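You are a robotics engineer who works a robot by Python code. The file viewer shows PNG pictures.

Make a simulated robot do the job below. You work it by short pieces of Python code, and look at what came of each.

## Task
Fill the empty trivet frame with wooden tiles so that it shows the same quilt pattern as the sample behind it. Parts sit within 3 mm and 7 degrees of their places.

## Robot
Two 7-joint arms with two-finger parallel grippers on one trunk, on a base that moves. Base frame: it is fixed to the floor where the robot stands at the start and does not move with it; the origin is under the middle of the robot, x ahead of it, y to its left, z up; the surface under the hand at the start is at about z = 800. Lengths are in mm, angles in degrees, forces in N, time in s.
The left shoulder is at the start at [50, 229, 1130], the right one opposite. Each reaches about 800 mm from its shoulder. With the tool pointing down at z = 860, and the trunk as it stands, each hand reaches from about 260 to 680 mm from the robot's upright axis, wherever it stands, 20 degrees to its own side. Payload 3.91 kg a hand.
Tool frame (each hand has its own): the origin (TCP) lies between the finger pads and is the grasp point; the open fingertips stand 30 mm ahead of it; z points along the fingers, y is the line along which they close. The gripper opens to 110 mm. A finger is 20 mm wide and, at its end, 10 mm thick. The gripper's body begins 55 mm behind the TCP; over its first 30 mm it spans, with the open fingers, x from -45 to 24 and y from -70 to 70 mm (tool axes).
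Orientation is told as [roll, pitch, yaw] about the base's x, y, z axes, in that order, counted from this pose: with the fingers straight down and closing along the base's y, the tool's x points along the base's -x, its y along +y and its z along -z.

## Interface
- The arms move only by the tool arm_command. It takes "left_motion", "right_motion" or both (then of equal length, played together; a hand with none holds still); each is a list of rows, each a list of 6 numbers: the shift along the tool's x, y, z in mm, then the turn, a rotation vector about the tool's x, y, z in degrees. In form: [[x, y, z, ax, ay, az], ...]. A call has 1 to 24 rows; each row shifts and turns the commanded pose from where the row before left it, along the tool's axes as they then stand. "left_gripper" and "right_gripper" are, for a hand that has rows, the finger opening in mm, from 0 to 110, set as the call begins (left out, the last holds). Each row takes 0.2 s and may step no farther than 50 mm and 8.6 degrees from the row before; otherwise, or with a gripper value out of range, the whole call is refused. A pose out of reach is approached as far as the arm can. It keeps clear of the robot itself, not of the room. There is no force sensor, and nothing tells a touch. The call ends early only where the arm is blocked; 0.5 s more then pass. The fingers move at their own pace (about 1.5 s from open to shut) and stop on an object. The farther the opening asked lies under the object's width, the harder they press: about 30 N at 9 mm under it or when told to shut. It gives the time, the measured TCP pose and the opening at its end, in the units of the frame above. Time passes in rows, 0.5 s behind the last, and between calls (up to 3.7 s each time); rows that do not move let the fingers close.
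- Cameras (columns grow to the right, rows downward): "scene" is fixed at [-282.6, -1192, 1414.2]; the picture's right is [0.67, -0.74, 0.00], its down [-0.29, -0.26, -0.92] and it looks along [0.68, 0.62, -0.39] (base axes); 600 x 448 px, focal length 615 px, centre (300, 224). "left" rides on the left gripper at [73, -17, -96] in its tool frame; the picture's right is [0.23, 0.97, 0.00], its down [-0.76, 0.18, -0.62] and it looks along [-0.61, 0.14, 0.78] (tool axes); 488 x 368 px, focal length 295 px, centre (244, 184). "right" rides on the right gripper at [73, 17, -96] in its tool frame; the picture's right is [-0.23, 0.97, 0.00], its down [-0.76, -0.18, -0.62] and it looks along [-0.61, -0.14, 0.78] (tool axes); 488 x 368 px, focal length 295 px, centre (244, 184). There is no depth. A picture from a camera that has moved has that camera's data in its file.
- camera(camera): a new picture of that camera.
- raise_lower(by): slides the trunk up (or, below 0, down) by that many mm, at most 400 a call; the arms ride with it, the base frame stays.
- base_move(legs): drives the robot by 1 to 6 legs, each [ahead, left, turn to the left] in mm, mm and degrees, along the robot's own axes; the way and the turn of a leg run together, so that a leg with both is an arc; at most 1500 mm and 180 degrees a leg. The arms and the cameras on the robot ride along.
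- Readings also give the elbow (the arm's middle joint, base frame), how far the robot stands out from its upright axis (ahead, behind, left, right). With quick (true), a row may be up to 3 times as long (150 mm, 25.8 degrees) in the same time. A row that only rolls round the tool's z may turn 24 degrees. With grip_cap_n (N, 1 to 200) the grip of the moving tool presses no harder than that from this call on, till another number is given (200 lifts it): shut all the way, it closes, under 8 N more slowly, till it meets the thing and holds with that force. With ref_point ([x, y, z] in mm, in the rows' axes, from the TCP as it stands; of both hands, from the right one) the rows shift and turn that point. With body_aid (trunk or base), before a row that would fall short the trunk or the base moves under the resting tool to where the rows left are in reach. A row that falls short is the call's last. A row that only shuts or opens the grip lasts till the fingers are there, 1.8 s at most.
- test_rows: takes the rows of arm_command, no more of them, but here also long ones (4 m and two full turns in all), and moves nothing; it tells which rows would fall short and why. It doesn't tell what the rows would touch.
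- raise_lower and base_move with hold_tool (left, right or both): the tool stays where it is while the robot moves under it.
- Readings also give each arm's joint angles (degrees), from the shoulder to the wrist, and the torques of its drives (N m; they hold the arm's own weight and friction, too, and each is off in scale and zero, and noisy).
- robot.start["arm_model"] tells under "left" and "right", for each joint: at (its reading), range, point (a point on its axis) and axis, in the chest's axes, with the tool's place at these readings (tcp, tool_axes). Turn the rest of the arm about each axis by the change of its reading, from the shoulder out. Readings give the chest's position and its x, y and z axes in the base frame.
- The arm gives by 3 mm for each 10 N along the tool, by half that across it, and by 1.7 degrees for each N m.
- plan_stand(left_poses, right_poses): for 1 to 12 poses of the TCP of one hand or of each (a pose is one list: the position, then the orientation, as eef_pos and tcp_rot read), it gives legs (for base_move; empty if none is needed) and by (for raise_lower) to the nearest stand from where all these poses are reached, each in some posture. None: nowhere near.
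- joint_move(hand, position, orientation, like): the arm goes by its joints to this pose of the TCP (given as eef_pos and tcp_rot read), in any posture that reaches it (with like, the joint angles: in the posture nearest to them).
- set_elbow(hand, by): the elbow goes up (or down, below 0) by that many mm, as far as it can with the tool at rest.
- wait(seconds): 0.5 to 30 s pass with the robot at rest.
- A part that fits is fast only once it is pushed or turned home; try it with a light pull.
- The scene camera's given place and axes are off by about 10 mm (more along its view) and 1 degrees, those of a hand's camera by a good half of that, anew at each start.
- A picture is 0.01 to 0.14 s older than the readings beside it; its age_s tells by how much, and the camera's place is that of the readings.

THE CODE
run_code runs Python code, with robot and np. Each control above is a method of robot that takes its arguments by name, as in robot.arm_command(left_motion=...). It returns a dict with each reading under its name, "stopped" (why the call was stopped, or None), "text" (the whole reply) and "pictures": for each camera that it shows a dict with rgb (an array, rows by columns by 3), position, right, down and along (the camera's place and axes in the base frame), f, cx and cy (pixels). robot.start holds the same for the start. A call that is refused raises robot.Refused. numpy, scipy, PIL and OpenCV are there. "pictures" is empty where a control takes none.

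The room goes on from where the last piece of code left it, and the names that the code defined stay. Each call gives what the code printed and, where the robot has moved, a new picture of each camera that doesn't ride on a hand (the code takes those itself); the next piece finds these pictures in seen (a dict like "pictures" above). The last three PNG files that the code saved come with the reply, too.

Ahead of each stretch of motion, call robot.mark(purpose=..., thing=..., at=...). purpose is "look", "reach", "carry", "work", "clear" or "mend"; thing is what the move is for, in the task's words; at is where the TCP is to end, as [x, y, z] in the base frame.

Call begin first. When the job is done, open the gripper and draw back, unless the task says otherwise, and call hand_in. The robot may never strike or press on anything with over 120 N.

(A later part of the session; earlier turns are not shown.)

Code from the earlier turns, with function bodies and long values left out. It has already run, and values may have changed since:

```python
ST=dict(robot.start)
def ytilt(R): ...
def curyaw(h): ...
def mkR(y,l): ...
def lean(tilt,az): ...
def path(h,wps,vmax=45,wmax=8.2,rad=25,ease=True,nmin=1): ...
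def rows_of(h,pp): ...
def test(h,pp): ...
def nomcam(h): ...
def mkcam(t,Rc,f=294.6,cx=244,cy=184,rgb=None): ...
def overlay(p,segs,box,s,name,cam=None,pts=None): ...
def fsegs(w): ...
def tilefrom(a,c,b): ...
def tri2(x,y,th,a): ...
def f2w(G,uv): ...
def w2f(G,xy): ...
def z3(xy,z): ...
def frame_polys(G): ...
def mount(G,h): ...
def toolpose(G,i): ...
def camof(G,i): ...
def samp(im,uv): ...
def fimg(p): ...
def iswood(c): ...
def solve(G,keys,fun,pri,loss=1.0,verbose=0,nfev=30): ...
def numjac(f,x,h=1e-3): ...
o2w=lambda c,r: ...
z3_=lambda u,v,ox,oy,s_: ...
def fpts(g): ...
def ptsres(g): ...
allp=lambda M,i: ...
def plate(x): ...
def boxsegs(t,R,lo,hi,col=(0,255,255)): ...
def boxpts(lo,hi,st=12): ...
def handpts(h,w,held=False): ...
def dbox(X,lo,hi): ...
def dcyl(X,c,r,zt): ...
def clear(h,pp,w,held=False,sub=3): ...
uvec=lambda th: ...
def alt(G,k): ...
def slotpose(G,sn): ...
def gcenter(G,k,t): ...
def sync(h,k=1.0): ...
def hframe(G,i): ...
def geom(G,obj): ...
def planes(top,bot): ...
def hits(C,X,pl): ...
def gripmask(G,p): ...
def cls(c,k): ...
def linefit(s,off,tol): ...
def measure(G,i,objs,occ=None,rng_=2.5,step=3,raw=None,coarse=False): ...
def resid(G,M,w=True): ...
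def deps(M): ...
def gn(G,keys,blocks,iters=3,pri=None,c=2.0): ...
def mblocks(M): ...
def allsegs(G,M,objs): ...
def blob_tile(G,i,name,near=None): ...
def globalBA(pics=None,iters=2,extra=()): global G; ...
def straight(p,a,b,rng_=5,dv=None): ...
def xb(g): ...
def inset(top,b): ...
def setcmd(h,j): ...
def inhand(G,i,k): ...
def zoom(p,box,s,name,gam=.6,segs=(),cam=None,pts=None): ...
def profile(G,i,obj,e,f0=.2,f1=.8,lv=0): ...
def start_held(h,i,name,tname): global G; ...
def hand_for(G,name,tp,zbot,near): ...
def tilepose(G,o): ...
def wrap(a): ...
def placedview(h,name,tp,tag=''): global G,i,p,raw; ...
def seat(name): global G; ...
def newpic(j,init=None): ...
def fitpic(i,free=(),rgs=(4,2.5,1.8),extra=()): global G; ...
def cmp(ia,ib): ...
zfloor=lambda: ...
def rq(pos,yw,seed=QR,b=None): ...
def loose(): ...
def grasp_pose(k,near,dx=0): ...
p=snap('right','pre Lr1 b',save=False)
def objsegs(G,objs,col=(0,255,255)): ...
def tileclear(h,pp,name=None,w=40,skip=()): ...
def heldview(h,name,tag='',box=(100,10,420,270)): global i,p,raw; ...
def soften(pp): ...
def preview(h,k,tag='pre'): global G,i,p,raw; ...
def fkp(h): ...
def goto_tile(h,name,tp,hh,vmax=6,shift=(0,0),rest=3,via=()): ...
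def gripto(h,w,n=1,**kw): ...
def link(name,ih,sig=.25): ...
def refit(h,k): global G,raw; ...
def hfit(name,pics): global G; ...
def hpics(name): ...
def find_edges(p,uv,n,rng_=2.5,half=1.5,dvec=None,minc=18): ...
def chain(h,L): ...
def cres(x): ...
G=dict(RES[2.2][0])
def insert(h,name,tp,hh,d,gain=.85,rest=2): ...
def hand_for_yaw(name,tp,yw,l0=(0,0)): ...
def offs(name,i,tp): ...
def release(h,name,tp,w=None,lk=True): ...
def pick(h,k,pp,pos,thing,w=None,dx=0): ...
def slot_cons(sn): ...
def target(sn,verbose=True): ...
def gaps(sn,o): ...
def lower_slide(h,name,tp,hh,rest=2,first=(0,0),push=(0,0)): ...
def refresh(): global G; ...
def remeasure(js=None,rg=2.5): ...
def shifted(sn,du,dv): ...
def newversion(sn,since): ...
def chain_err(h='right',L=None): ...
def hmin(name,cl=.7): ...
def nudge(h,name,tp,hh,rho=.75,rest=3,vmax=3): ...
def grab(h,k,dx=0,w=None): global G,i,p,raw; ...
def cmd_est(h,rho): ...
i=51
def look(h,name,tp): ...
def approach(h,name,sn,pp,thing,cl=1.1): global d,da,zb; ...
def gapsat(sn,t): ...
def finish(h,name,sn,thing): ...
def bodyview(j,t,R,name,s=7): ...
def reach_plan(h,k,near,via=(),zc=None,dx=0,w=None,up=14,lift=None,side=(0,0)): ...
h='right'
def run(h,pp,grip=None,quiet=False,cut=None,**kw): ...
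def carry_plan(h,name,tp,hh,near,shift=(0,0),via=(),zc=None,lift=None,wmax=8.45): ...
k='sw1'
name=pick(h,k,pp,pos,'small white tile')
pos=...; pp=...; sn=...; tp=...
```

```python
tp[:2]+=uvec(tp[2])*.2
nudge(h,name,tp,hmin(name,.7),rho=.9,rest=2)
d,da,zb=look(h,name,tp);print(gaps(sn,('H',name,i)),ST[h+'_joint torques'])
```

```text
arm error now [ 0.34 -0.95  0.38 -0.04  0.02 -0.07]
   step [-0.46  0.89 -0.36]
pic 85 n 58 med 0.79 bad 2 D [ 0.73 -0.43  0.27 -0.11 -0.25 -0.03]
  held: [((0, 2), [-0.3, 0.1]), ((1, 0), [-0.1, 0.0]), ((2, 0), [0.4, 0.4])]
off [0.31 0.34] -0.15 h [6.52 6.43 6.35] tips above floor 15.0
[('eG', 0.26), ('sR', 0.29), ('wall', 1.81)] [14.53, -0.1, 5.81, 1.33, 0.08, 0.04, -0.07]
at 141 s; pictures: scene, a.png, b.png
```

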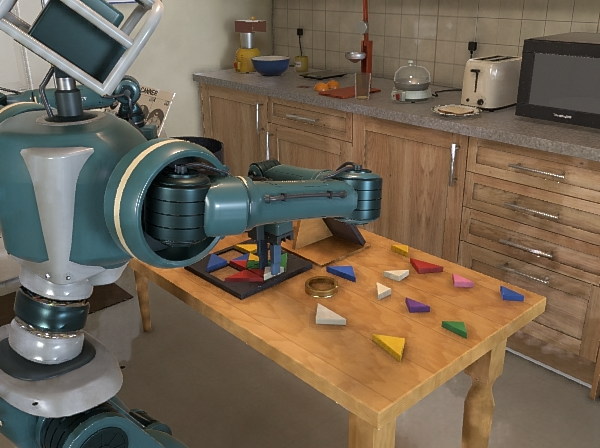

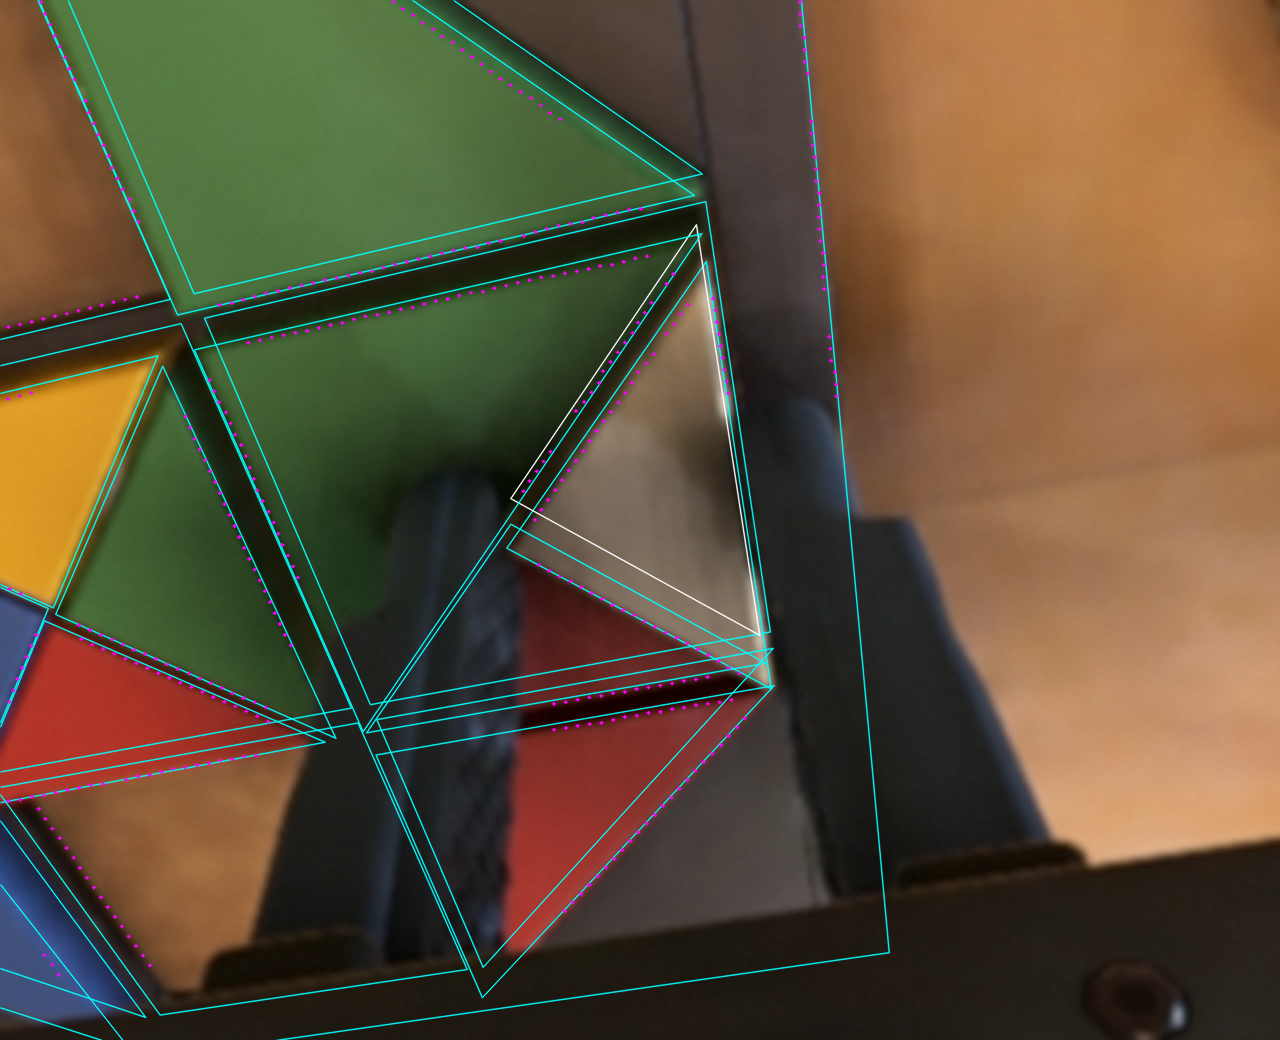

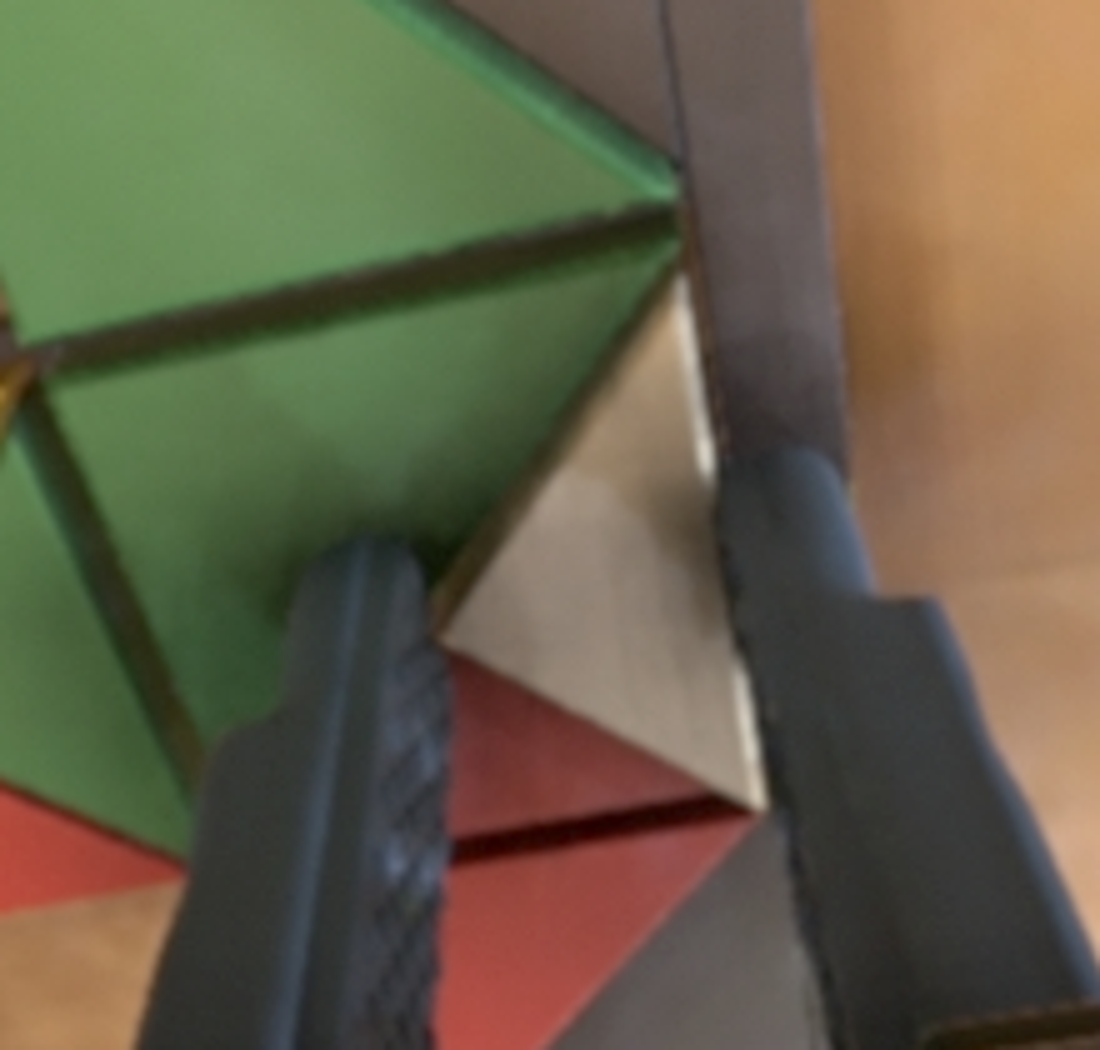

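```python
finish(h,name,sn,'small white tile')
zoom(p,(140,20,360,230),5,'b.png',.75)
k='Lb2'
for dx in (0,-4,-6):
    pos,yw=grasp_pose(k,-270,dx);print(dx,pos,yw,clear(h,[np.r_[pos,yw,0,0]],52))
pp,pos,yw=reach_plan(h,k,-270,via=[([595,-420,878],-228),([640,-462,876],-260)],side=(-6,-14),dx=-2)
print([clear(h,[v],52)['sample'] for v in pp]);print(np.round(pp))
```

```text
right t 142.0 [562.7, -321.0, 852.2] [-0.1, 0.1, 176.2] w 34.4 q [81.5, 19.0, -95.6, 97.1, -99.2, 82.7, 83.0] el [487.9, -611.5, 1084.8]
pic 86 n 58 med 0.58 bad 5 D [ 0.79 -0.16  0.13 -0.13 -0.17 -0.04]
hand moved [ 0.07  0.17 -0.03] free fit [-0.06  0.06 -0.    1.22  0.67  0.31] sd [0.61 0.41 0.52 0.86 2.08 1.43] h [0.93 1.43 1.29]
pic 86 n 54 med 0.78 bad 10 D [ 0.85 -0.08  0.19 -0.17 -0.14 -0.02]
pic 86 n 56 med 0.75 bad 4 D [ 0.78 -0.21  0.14 -0.12 -0.19 -0.04]
  seated fit [-0.5   0.41] -0.09 [((0, 2), [0.3, 0.5]), ((1, 0), [0.1, 0.1]), ((2, 0), [0.4, 0.5])]
wR [('eG', 0.87), ('sR', -0.13), ('wall', 1.79)]
   arm error now [ 0.45 -0.42  0.05 -0.04 -0.28 -0.18]
0 [ 694.41 -432.23  839.31] -269.5218326629918 {'sample': 12, 'wedge': 111, 'rings': 23, 'lid': 263, 'pot': 507}
-4 [ 694.45 -436.23  839.31] -269.5218326629918 {'sample': 16, 'wedge': 115, 'rings': 23, 'lid': 266, 'pot': 511}
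-6 [ 694.46 -438.23  839.31] -269.5218326629918 {'sample': 18, 'wedge': 117, 'rings': 23, 'lid': 268, 'pot': 513}
rows 14 yaw -184 -> -270 {'sample': 17, 'wedge': 92, 'rings': 22, 'lid': 211, 'pot': 420} tile gaps [ 3. 13. 24. 25. 27. 27. 27. 27. 28. 28. 28. 28. 28. 28. 28. 29. 29. 29. 29. 29. 28. 28. 27. 23. 25. 20. 16. 14. 12.]
  at grasp {'sample': 14, 'wedge': 113, 'rings': 23, 'lid': 264, 'pot': 509} 23.2
   every row is in reach
[44, 38, 43, 65, 67, 58, 57, 56, 48, 38, 36, 25, 20, 17]
[[ 564. -325.  873. -185.    0.   -0.]
 [ 570. -342.  876. -193.    0.    0.]
 [ 576. -359.  877. -201.    0.    0.]
 [ 581. -377.  877. -209.    0.    0.]
 [ 587. -394.  877. -216.    0.    0.]
 [ 592. -411.  878. -224.    0.    0.]
 [ 601. -424.  878. -232.    0.    0.]
 [ 611. -435.  877. -240.    0.    0.]
 [ 622. -445.  877. -247.    0.    0.]
 [ 634. -455.  876. -255.    0.    0.]
 [ 654. -458.  875. -263.    0.    0.]
 [ 689. -445.  866. -269.    0.    0.]
 [ 692. -440.  858. -269.    0.    0.]
 [ 693. -437.  853. -270.    0.    0.]]
at 142 s; pictures: scene, a.png, b.png
```

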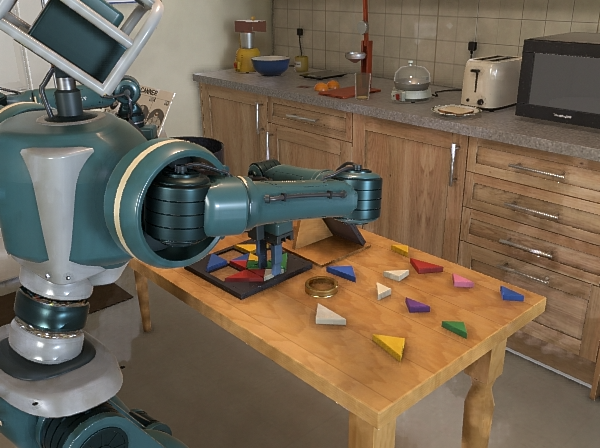

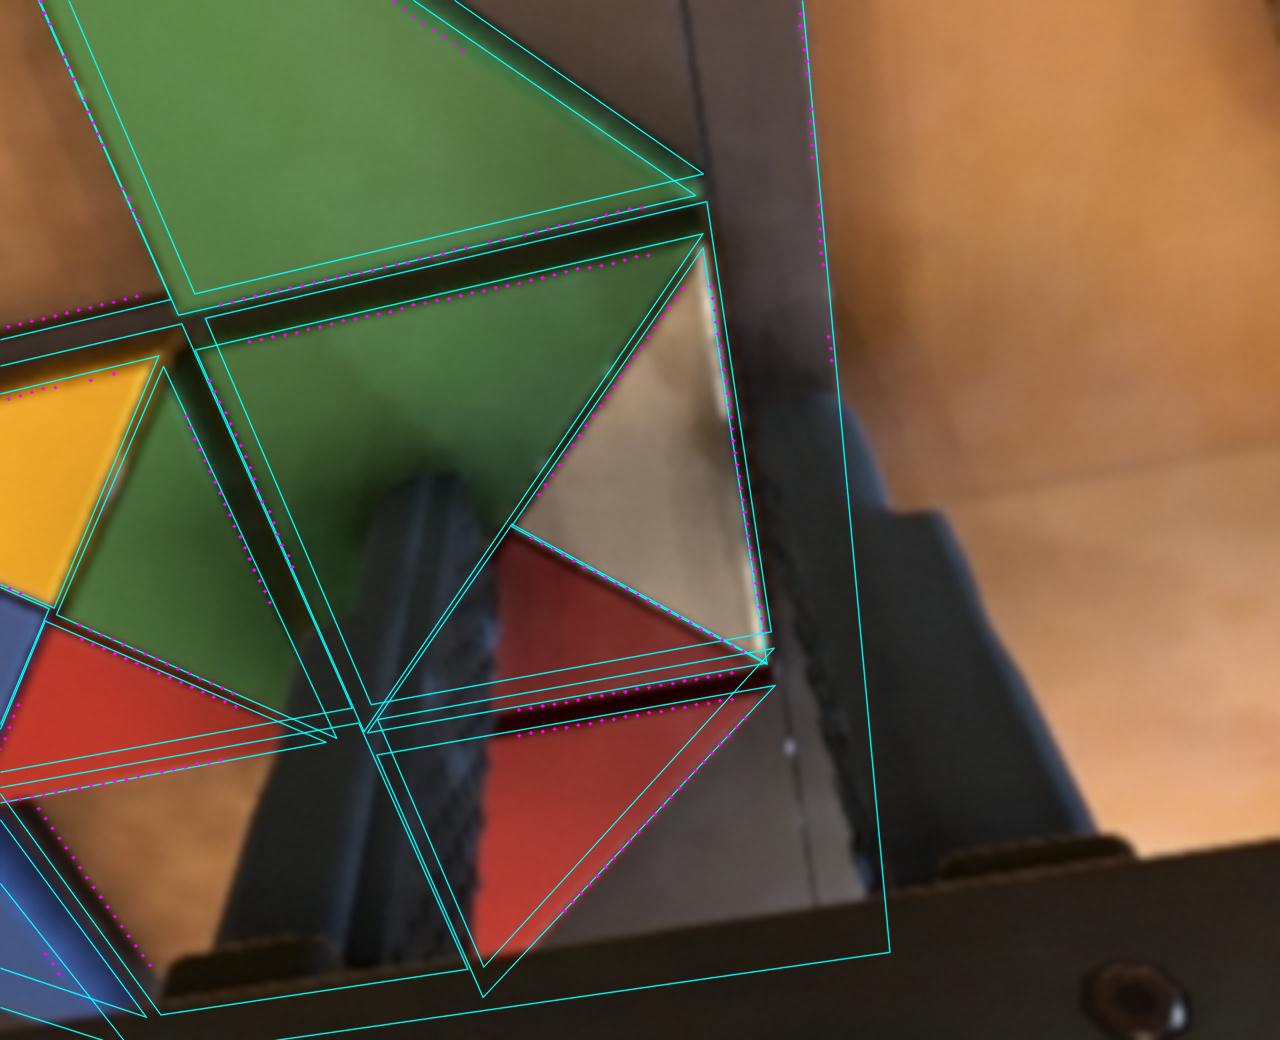

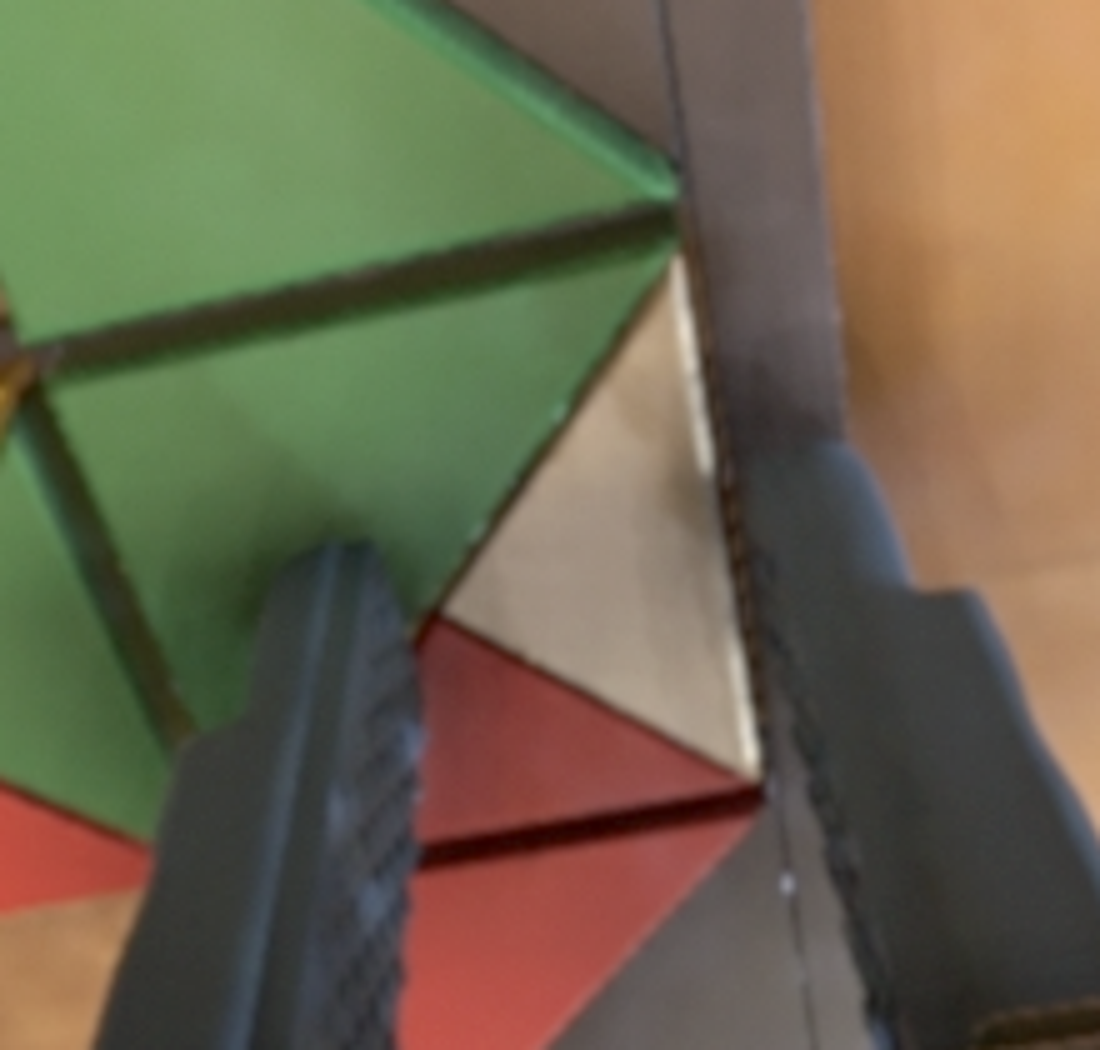

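```python
name=pick(h,k,pp,pos,'large blue tile',dx=-2)
if name:
    sn='eB';tp=shifted(sn,.3,.3);print(gapsat(sn,tp))
    pp,pos,yw=carry_plan(h,name,tp,9.0,-49,shift=-uvec(tp[2])*.8,lift=[-8,-10,38],via=[([610,-410,884],-235),([560,-330,884],-170)]);test(h,pp);print(np.round(pp))
```

```text
right t 145.2 [693.5, -438.4, 852.5] [0.4, 0.0, 90.4] w 52.2 q [80.6, 25.1, -90.6, 71.4, -96.3, 83.2, 136.5] el [478.5, -643.6, 1081.4]
  err [ 0.3 -1.4 -0.8] [-0.    0.4  -0.08]
pic 87 n 12 med 0.6 bad 0 D [-0.5   1.77  0.25  0.01 -0.01 -0.06]
  in hand [  4.35  18.76 -89.91 -11.29] [((0, 2), [-0.7, -0.8]), ((0, 1), [0.3, 0.2]), ((1, 0), [0.1, -0.2]), ((2, 0), [0.0, -0.4])]
   arm error now [-0.2   0.18 -0.31 -0.01  0.31 -0.17]
pic 88 n 8 med 0.52 bad 0 D [-0.5   0.84  0.65  0.02  0.02 -0.05]
  before closing [  1.73  20.26 -90.02   2.39]
right t 147.5 [694.8, -434.7, 838.6] [-0.1, 0.1, 90.5] w 40.6 q [79.4, 24.3, -91.2, 70.5, -97.5, 81.6, 136.4] el [478.2, -637.5, 1076.0]
pic 89 n 10 med 0.28 bad 0 D [ 0.03  0.45  0.77  0.03  0.02 -0.01]
   arm error now [ 0.27  0.09 -0.07 -0.08  0.03 -0.01]
H [  1.74  20.6  -89.99   2.24  -0.    -0.  ] sd [0.22 0.07 0.13 0.33 0.31 0.23] [((0, 2), [-0.8, -1.4]), ((0, 1), [0.1, 0.2]), ((1, 0), [-0.0, -0.0]), ((2, 0), [0.1, -0.1])]
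[('wall', 0.9159563358508649), ('wall', 0.9159563358508933), ('free', 0.1916922671388761), ('free', 0.1916922671388761)]
rows 29 yaw -269 -> -49 {'sample': 6, 'wedge': 82, 'rings': 26, 'lid': 135, 'pot': 299} tile gaps [25. 24. 23. 26. 25. 22. 23. 23. 24. 24. 24. 24. 25. 25. 25. 25. 25. 25. 25. 25. 25. 25. 25. 25. 25. 25. 25. 24. 24. 24. 24. 24. 24. 24. 23. 23. 23. 23. 23.
 23. 23. 23. 22. 22. 22. 22. 22. 22. 22. 21. 21. 21. 20. 17. 13.  8.  4.  4.  4.]
  sample [19, 10, 14, 32, 39, 45, 57, 63, 42, 30, 36, 37, 41, 44, 49, 56, 65, 75, 88, 95, 98, 98, 94, 91, 91, 91, 94, 94, 95]
29 rows: every row is in reach
[[ 690. -441.  863. -268.   -0.   -0.]
 [ 670. -437.  879. -259.    0.    0.]
 [ 649. -428.  881. -251.    0.    0.]
 [ 629. -418.  882. -243.    0.    0.]
 [ 613. -409.  884. -234.    0.    0.]
 [ 603. -399.  884. -226.    0.    0.]
 [ 597. -388.  884. -218.    0.    0.]
 [ 590. -378.  884. -209.    0.    0.]
 [ 584. -368.  884. -201.    0.    0.]
 [ 577. -357.  884. -192.    0.    0.]
 [ 571. -347.  884. -184.    0.    0.]
 [ 565. -337.  884. -176.    0.    0.]
 [ 562. -327.  884. -167.    0.    0.]
 [ 560. -317.  884. -159.    0.    0.]
 [ 560. -308.  883. -150.    0.    0.]
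 [ 559. -298.  883. -142.    0.    0.]
 [ 559. -289.  883. -134.    0.    0.]
 [ 559. -280.  883. -125.    0.    0.]
 [ 559. -270.  882. -117.    0.    0.]
 [ 559. -261.  882. -108.    0.    0.]
 [ 558. -251.  882. -100.    0.    0.]
 [ 558. -242.  881.  -92.    0.    0.]
 [ 558. -232.  881.  -83.    0.    0.]
 [ 558. -223.  881.  -75.    0.    0.]
 [ 558. -214.  881.  -66.    0.    0.]
 [ 557. -204.  880.  -58.    0.    0.]
 [ 557. -195.  872.  -50.    0.    0.]
 [ 557. -194.  862.  -49.    0.    0.]
 [ 557. -194.  856.  -49.    0.    0.]]
at 148 s; pictures: scene, a.png
```

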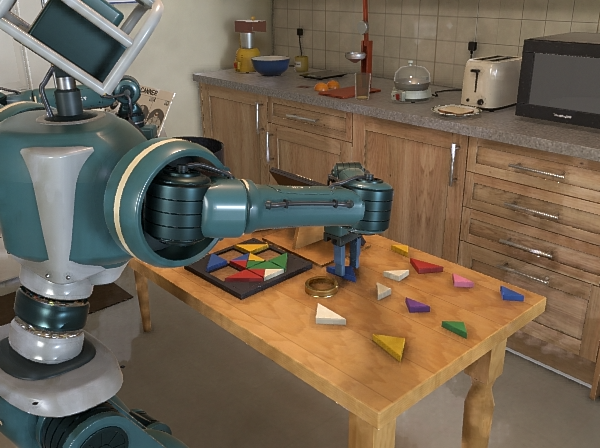

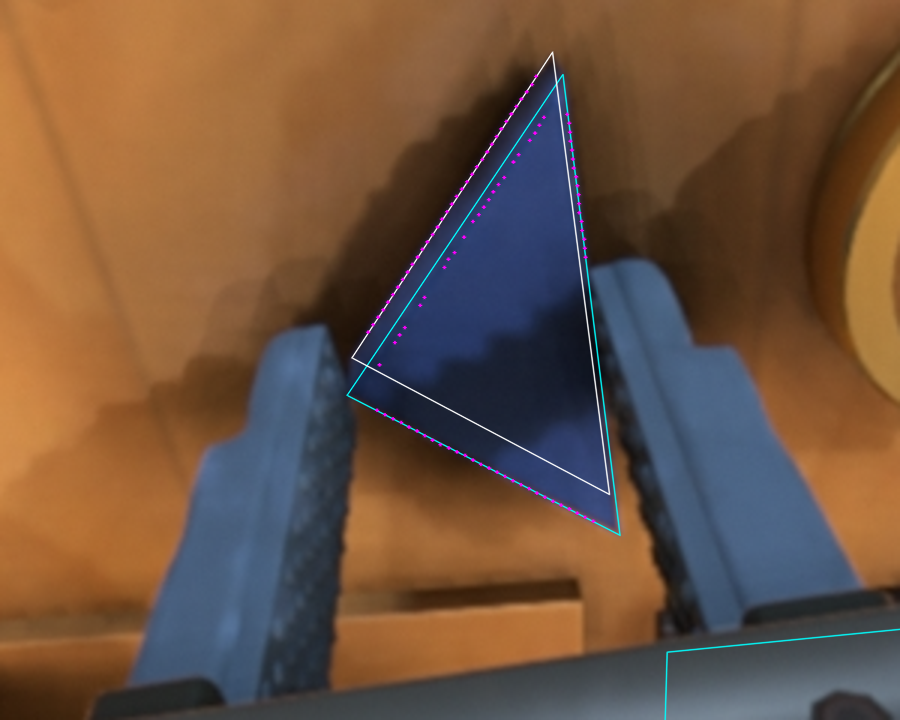

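```python
pp,pos,yw=carry_plan(h,name,tp,9.0,-49,shift=-uvec(tp[2])*.8,lift=[-8,-14,38],via=[([615,-435,884],-240),([555,-335,884],-170)]);r=test(h,pp)
if clear(h,pp,41)['sample']>=13 and 'every row' in r['text']:
    approach(h,name,sn,pp,'large blue tile',cl=.9)
```

```text
rows 29 yaw -269 -> -49 {'sample': 14, 'wedge': 86, 'rings': 26, 'lid': 135, 'pot': 300} tile gaps [25. 23. 21. 25. 23. 22. 23. 24. 25. 26. 26. 26. 26. 25. 25. 25. 25. 25. 25. 25. 25. 25. 25. 25. 25. 25. 25. 24. 24. 24. 24. 24. 24. 24. 23. 23. 23. 23. 23.
 23. 23. 23. 22. 22. 22. 22. 22. 22. 22. 21. 21. 21. 20. 17. 13.  8.  4.  4.  4.]
  sample [21, 19, 21, 44, 51, 49, 56, 71, 53, 37, 39, 42, 45, 48, 53, 59, 68, 78, 91, 97, 100, 99, 95, 92, 91, 92, 94, 94, 95]
29 rows: every row is in reach
right t 154.3 [556.9, -193.1, 856.8] [-0.1, -0.2, -49.0] w 40.6 q [83.4, -4.4, -97.9, 76.8, -94.9, 81.5, -49.0] el [496.8, -483.0, 1092.7]
  err [-0.4  0.8  0.6] [-0.22 -0.06 -0.12]
pic 90 n 48 med 0.61 bad 3 D [ 0.55 -0.81 -1.51  0.06  0.16  0.03]
  held: [((0, 2), [-1.3, -0.8]), ((0, 1), [0.1, 0.1]), ((1, 0), [0.2, 0.2]), ((2, 0), [0.2, 0.0])]
off [0.7  0.37] -0.09 h [8.09 8.28 8.14] tips above floor 17.9
  slot [('wall', 0.92), ('wall', 0.92), ('free', 0.19), ('free', 0.19)]
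   arm error now [ 0.23 -0.03 -0.8  -0.14  0.11 -0.09]
   step [-0.61 -0.52 -3.  ]
pic 91 n 42 med 0.5 bad 2 D [ 0.04  1.23 -0.37 -0.01  0.14  0.04]
  held: [((0, 2), [-0.9, -0.4]), ((0, 1), [0.0, 0.1]), ((1, 0), [0.4, 0.3]), ((2, 0), [0.1, -0.0])]
off [-0.1  -0.35] -0.07 h [5.7  5.83 5.65] tips above floor 15.4
[('wall', 0.81), ('wall', 0.5), ('free', 0.45), ('free', 0.45)] [14.13, -0.51, 5.39, 0.48, 0.05, 0.1, -0.15]
at 156 s; pictures: scene, a.png, b.png
```

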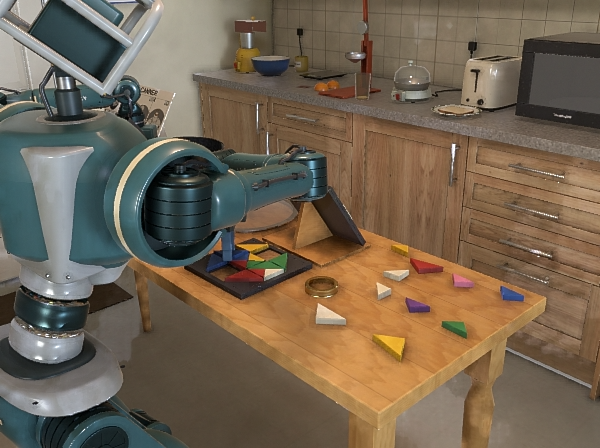

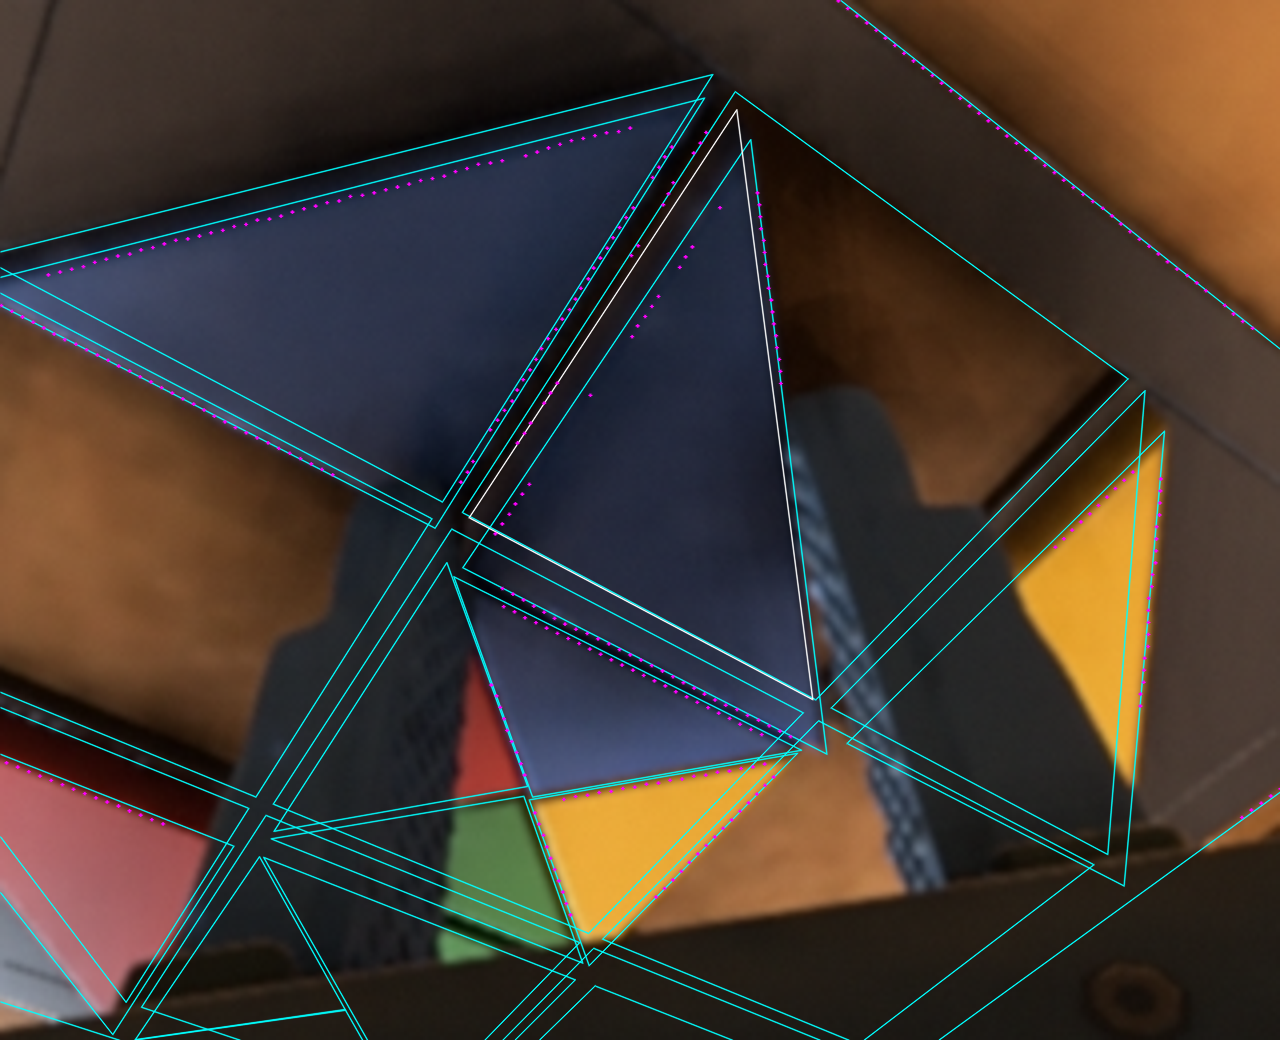

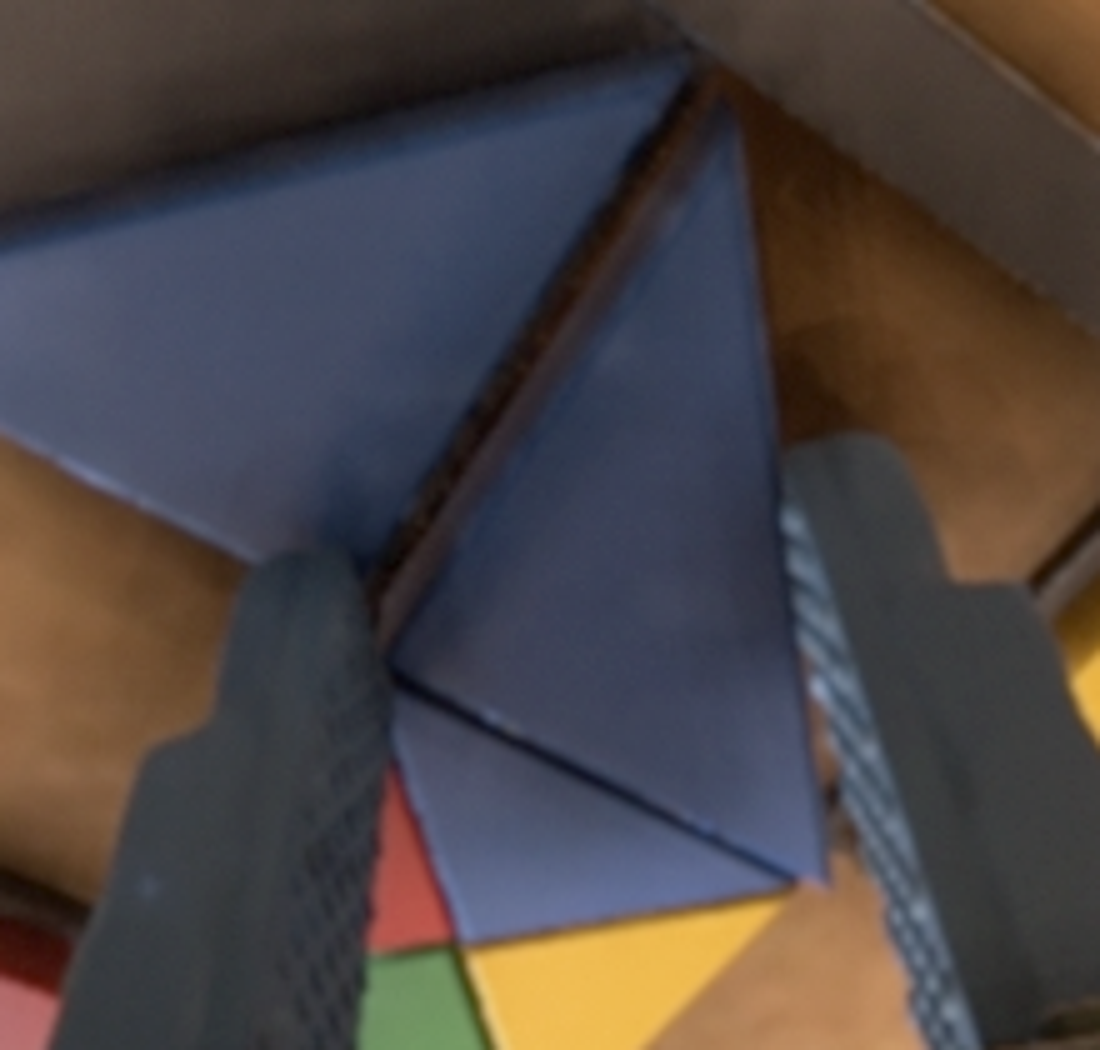

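```python
tp=shifted(sn,.45,.5)
nudge(h,name,tp,hmin(name,.8),rho=.8,rest=2)
d,da,zb=look(h,name,tp);gg=gaps(sn,('H',name,i));print(gg,ST[h+'_joint torques'])
if all(.6<=g_<=1.6 for k_,g_ in gg if k_=='wall'):
    finish(h,name,sn,'large blue tile');zoom(p,(140,20,360,230),5,'b.png',.75)
```

```text
arm error now [ 0.02 -0.29 -0.32 -0.12  0.11 -0.09]
   step [ 0.2   0.42 -0.05]
pic 92 n 42 med 0.54 bad 3 D [-0.38  1.07  0.67  0.01  0.09  0.02]
  held: [((0, 2), [-1.1, -0.4]), ((0, 1), [0.0, 0.2]), ((1, 0), [0.3, 0.4]), ((2, 0), [0.1, -0.0])]
off [-0.11  0.14] -0.11 h [5.7  5.89 5.65] tips above floor 15.3
[('wall', 0.92), ('wall', 1.17), ('free', -0.14), ('free', -0.14)] [14.46, -0.58, 5.56, 1.04, 0.0, -0.01, -0.12]
right t 156.9 [557.2, -195.0, 852.0] [-0.1, -0.1, -49.0] w 46.8 q [83.1, -4.4, -98.1, 76.8, -95.1, 81.2, -48.9] el [494.1, -484.0, 1091.2]
pic 93 n 48 med 0.5 bad 3 D [-0.35  1.    0.65  0.09  0.1   0.01]
hand moved [ 0.03 -0.06 -0.02] free fit [ 0.04 -0.03 -0.1   0.35 -0.6   0.62] sd [0.35 0.54 0.23 0.83 1.98 0.81] h [0.11 0.76 0.18]
pic 93 n 44 med 0.52 bad 3 D [-0.28  0.93  0.59  0.07  0.11 -0.04]
pic 93 n 48 med 0.51 bad 3 D [-0.35  1.    0.64  0.09  0.1   0.01]
  seated fit [ 0.23 -0.06] -0.01 [((0, 2), [0.2, 0.1]), ((1, 0), [0.1, -0.0]), ((2, 0), [0.1, 0.3])]
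eB [('wall', 1.29), ('wall', 1.08), ('free', -0.19), ('free', -0.19)]
   arm error now [ 0.01 -0.02 -0.26 -0.12  0.19 -0.18]
at 157 s; pictures: scene, a.png, b.png
```

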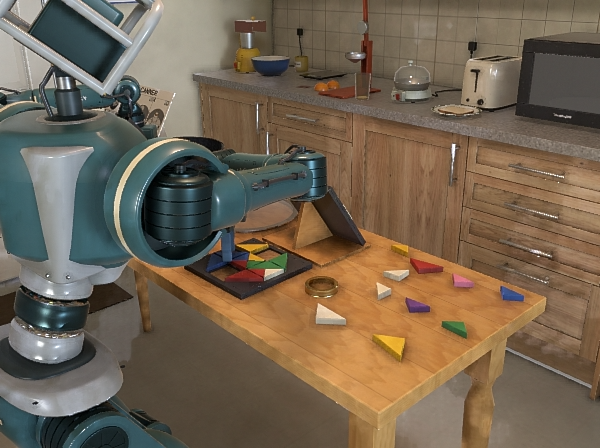

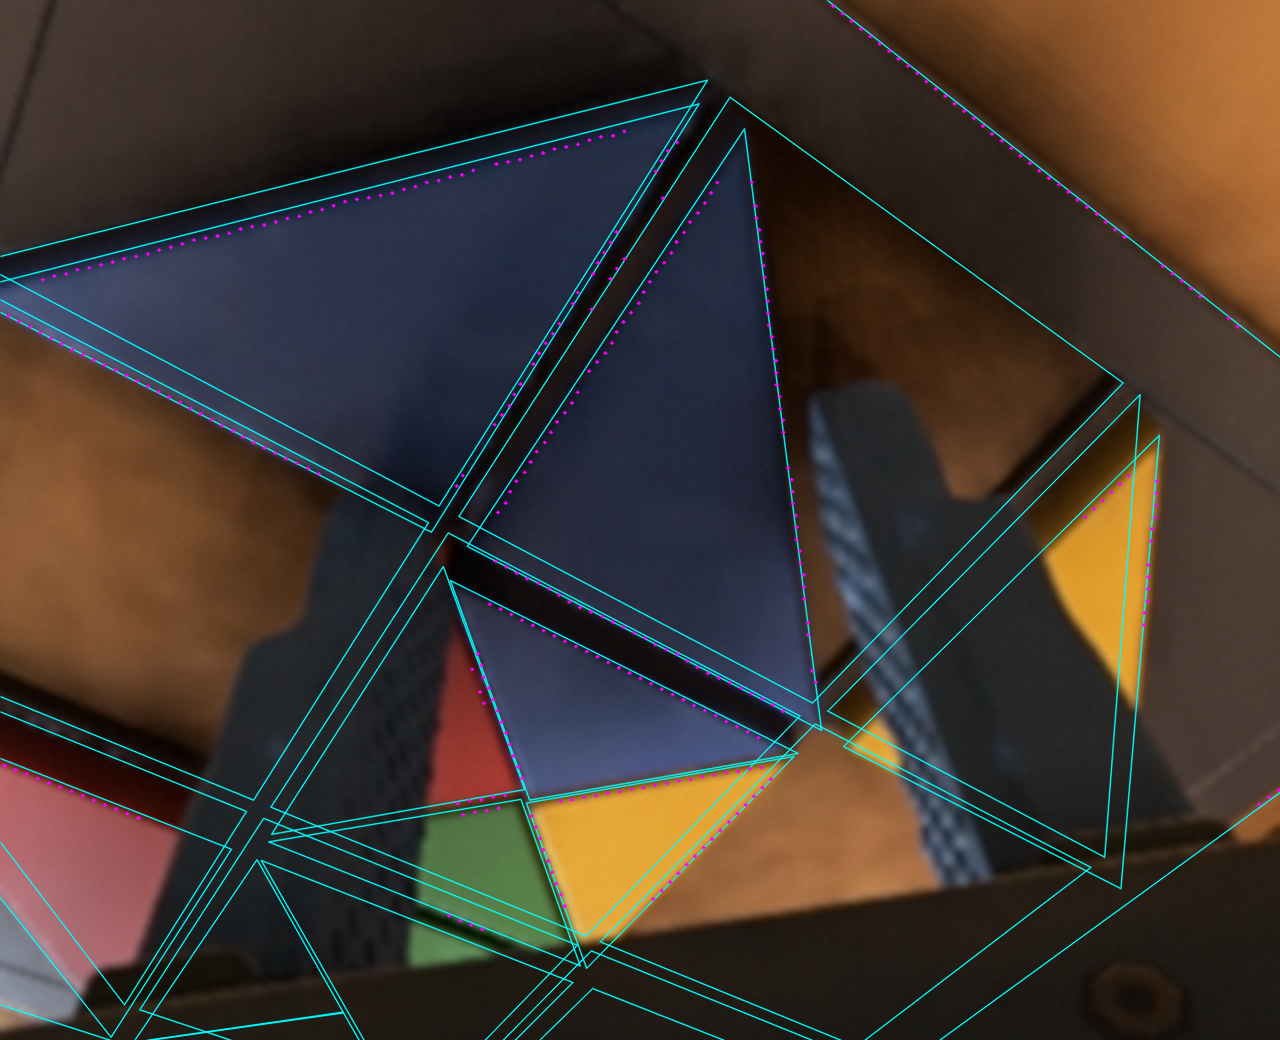

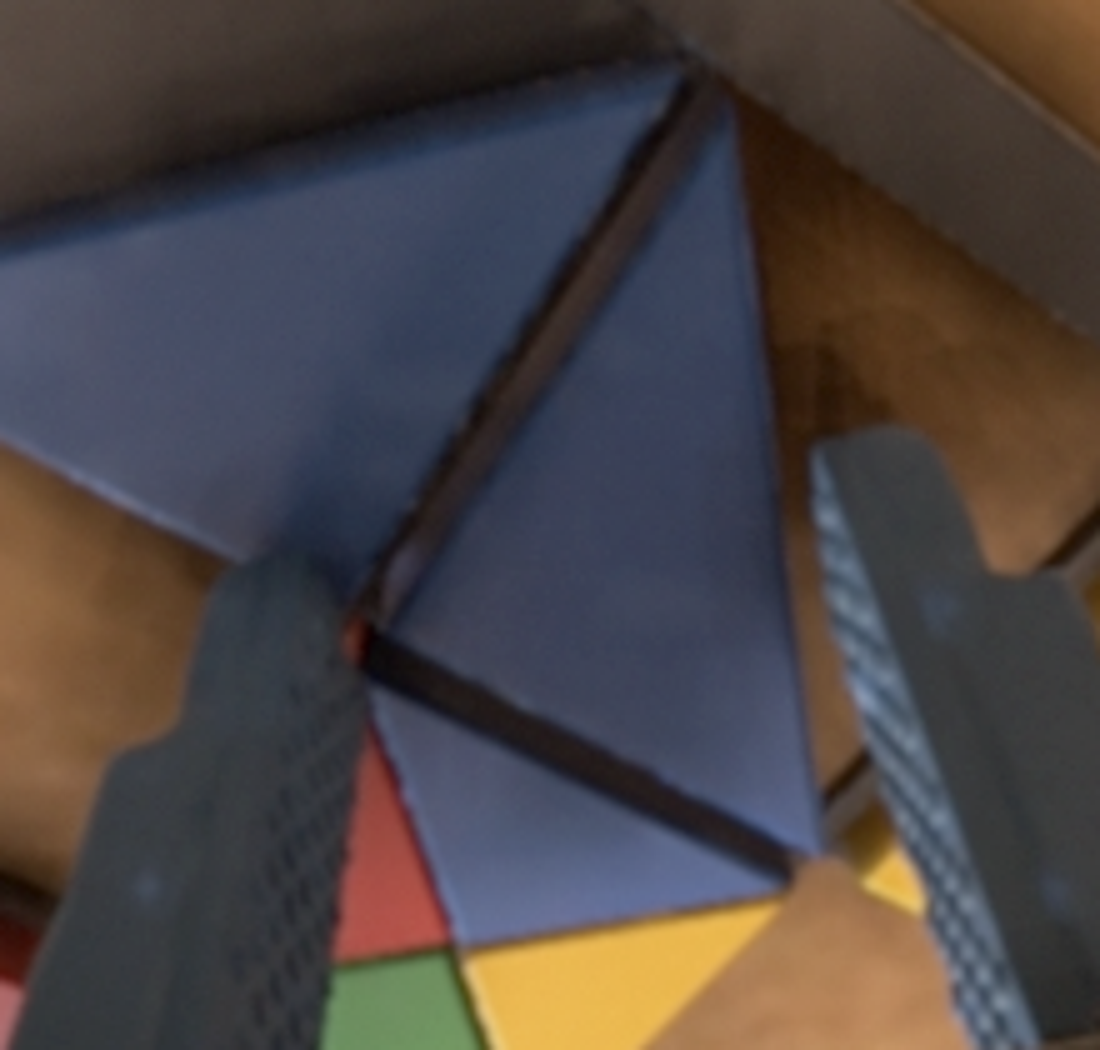

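```python
k='Ly1';pp,pos,yw=reach_plan(h,k,-109);print(rq(pos,yw,seed=np.array(ST['right_joint angles'])))
r=robot.test_rows(right_motion=rows_of(h,pp))
name=None
if 'every row' in r['text'] and clear(h,pp,52)['sample']>25:
    name=pick(h,k,pp,pos,'large yellow tile')
if name:
    sn='eY';tp=shifted(sn,.42,-.42);print(gapsat(sn,tp))
    pp,pos,yw=carry_plan(h,name,tp,9.0,41,shift=-uvec(tp[2])*.5);test(h,pp);print(np.round(pp))
```

```text
rows 15 yaw -49 -> -109 {'sample': 89, 'wedge': 113, 'rings': 26, 'lid': 129, 'pot': 307} tile gaps [ 3. 14. 25. 26. 26. 26. 26. 26. 26. 25. 25. 25. 25. 26. 26. 26. 26. 32. 32. 32. 31. 31. 31. 31. 31. 29. 27. 22. 17. 14. 12.]
  at grasp {'sample': 254, 'wedge': 354, 'rings': 157, 'lid': 502, 'pot': 737} 45.6
   every row is in reach
(array([  85.,   78., -104.,  112.,  -98.,   73.,  -36.]), np.float64(0.0), array([ 132., -529.,  -12.]))
right t 160.3 [522.5, -681.6, 852.7] [0.1, 0.1, -108.8] w 51.6 q [86.1, 78.7, -101.8, 112.0, -96.8, 75.7, -37.0] el [268.0, -826.9, 1116.6]
  err [ 0.9 -0.9 -0.6] [ 0.06 -0.13 -0.02]
pic 94 n 6 med 0.22 bad 0 D [ 0.06  0.9  -0.79  0.01 -0.01 -0.04]
  in hand [  0.39 -21.46  90.13 -10.28] [((0, 0), [0.1, -0.1]), ((1, 2), [0.1, -0.0]), ((2, 0), [0.0, 0.0])]
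   arm error now [ 0.6  -0.03 -1.03  0.03 -0.09 -0.08]
pic 95 n 6 med 0.48 bad 0 D [-0.44  0.85  0.65 -0.    0.01 -0.05]
  before closing [  1.   -20.57  90.16   2.5 ]
right t 162.6 [521.1, -679.1, 840.7] [0.1, 0.0, -108.6] w 40.6 q [84.5, 78.2, -102.4, 111.6, -97.9, 73.8, -36.7] el [271.7, -825.4, 1112.6]
pic 96 n 6 med 0.26 bad 0 D [ 0.   -0.   -0.59  0.01 -0.    0.  ]
   arm error now [-0.28  1.49  0.42 -0.01 -0.12  0.07]
H [  1.16 -20.48  90.02   1.52  -0.11  -0.06] sd [0.37 0.11 0.11 0.45 0.32 0.22] [((0, 0), [0.1, -0.1]), ((1, 2), [0.2, 0.2]), ((2, 0), [0.0, 0.1])]
[('wall', 1.0359563358508979), ('wall', 1.0359563358509831), ('free', 0.021986639654187456), ('free', 0.021986639654187456)]
rows 21 yaw -109 -> 41 {'sample': 28, 'wedge': 45, 'rings': 32, 'lid': 137, 'pot': 318} tile gaps [46. 45. 45. 40. 38. 30. 28. 28. 28. 28. 28. 28. 28. 28. 28. 28. 28. 26. 21. 21. 21. 21. 21. 21. 21. 21. 20. 20. 20. 20. 20. 20. 20. 20. 20. 20. 20. 17. 13.
  8.  4.  4.  4.]
  sample [252, 232, 212, 198, 190, 182, 161, 143, 120, 92, 73, 68, 73, 73, 62, 48, 40, 33, 28, 30, 32]
21 rows: every row is in reach
[[ 522. -679.  864. -107.   -0.   -0.]
 [ 526. -658.  880.  -99.    0.    0.]
 [ 532. -633.  880.  -91.    0.    0.]
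 [ 537. -609.  880.  -83.    0.    0.]
 [ 542. -584.  880.  -74.    0.    0.]
 [ 548. -559.  880.  -66.    0.    0.]
 [ 553. -534.  880.  -58.    0.    0.]
 [ 559. -509.  880.  -50.    0.    0.]
 [ 564. -484.  880.  -41.    0.    0.]
 [ 569. -459.  880.  -33.    0.    0.]
 [ 575. -434.  880.  -25.    0.    0.]
 [ 580. -410.  880.  -17.    0.    0.]
 [ 586. -385.  880.   -9.    0.    0.]
 [ 591. -360.  880.   -0.    0.    0.]
 [ 596. -335.  880.    8.    0.    0.]
 [ 602. -310.  880.   16.    0.    0.]
 [ 607. -285.  880.   24.    0.    0.]
 [ 613. -260.  880.   33.    0.    0.]
 [ 618. -236.  873.   41.    0.    0.]
 [ 618. -235.  862.   41.    0.    0.]
 [ 618. -235.  857.   41.    0.    0.]]
at 163 s; pictures: scene, a.png
```

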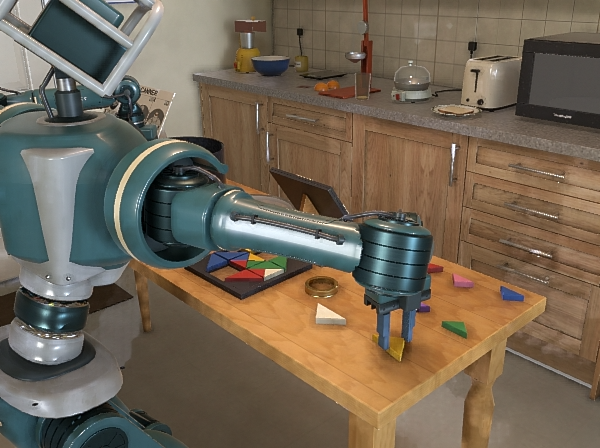

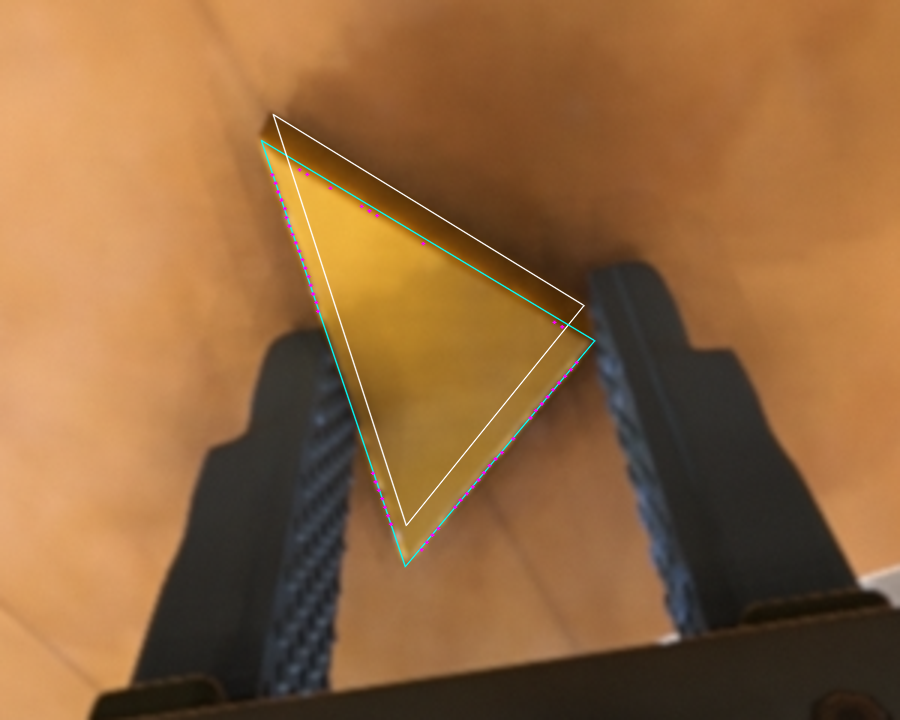

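```python
approach(h,name,sn,pp,'large yellow tile',cl=1.1)
gg=gaps(sn,('H',name,i));print(G['H'+name])
```

```text
right t 167.3 [617.4, -234.2, 857.1] [0.3, 0.1, 41.1] w 40.6 q [84.0, -0.3, -98.0, 69.1, -92.6, 80.5, -151.0] el [496.6, -506.0, 1097.5]
  err [-0.7  0.6  0.2] [ 0.16  0.27 -0.01]
pic 97 n 60 med 0.87 bad 10 D [ 0.47 -0.68 -0.17 -0.24  0.09  0.03]
  held: [((0, 0), [-0.2, 0.1]), ((1, 2), [0.5, 0.1]), ((1, 1), [1.6, 1.3]), ((2, 0), [0.8, 0.3])]
off [-0.67 -0.81] 0.02 h [9.44 9.85 9.93] tips above floor 19.6
  slot [('wall', 1.04), ('wall', 1.04), ('free', 0.02), ('free', 0.02)]
   arm error now [-0.36  0.3   0.05 -0.08  0.31 -0.01]
   step [ 0.13  0.99 -3.76]
pic 98 n 60 med 1.05 bad 9 D [-0.13  0.01 -0.32 -0.23  0.1   0.09]
  held: [((0, 0), [-0.1, -0.2]), ((1, 2), [-0.1, -0.4]), ((1, 1), [0.8, 0.7]), ((2, 0), [0.5, 0.1])]
off [-0.12 -0.5 ] -0.04 h [6.02 6.55 6.76] tips above floor 15.9
[('wall', 1.53), ('wall', 0.92), ('free', -0.29), ('free', -0.29)] [16.17, 0.04, 5.08, 0.4, 0.06, 0.05, -0.11]
[  0.26 -20.39  90.1    2.64   0.13   0.1 ]
at 169 s; pictures: scene, a.png, b.png
```

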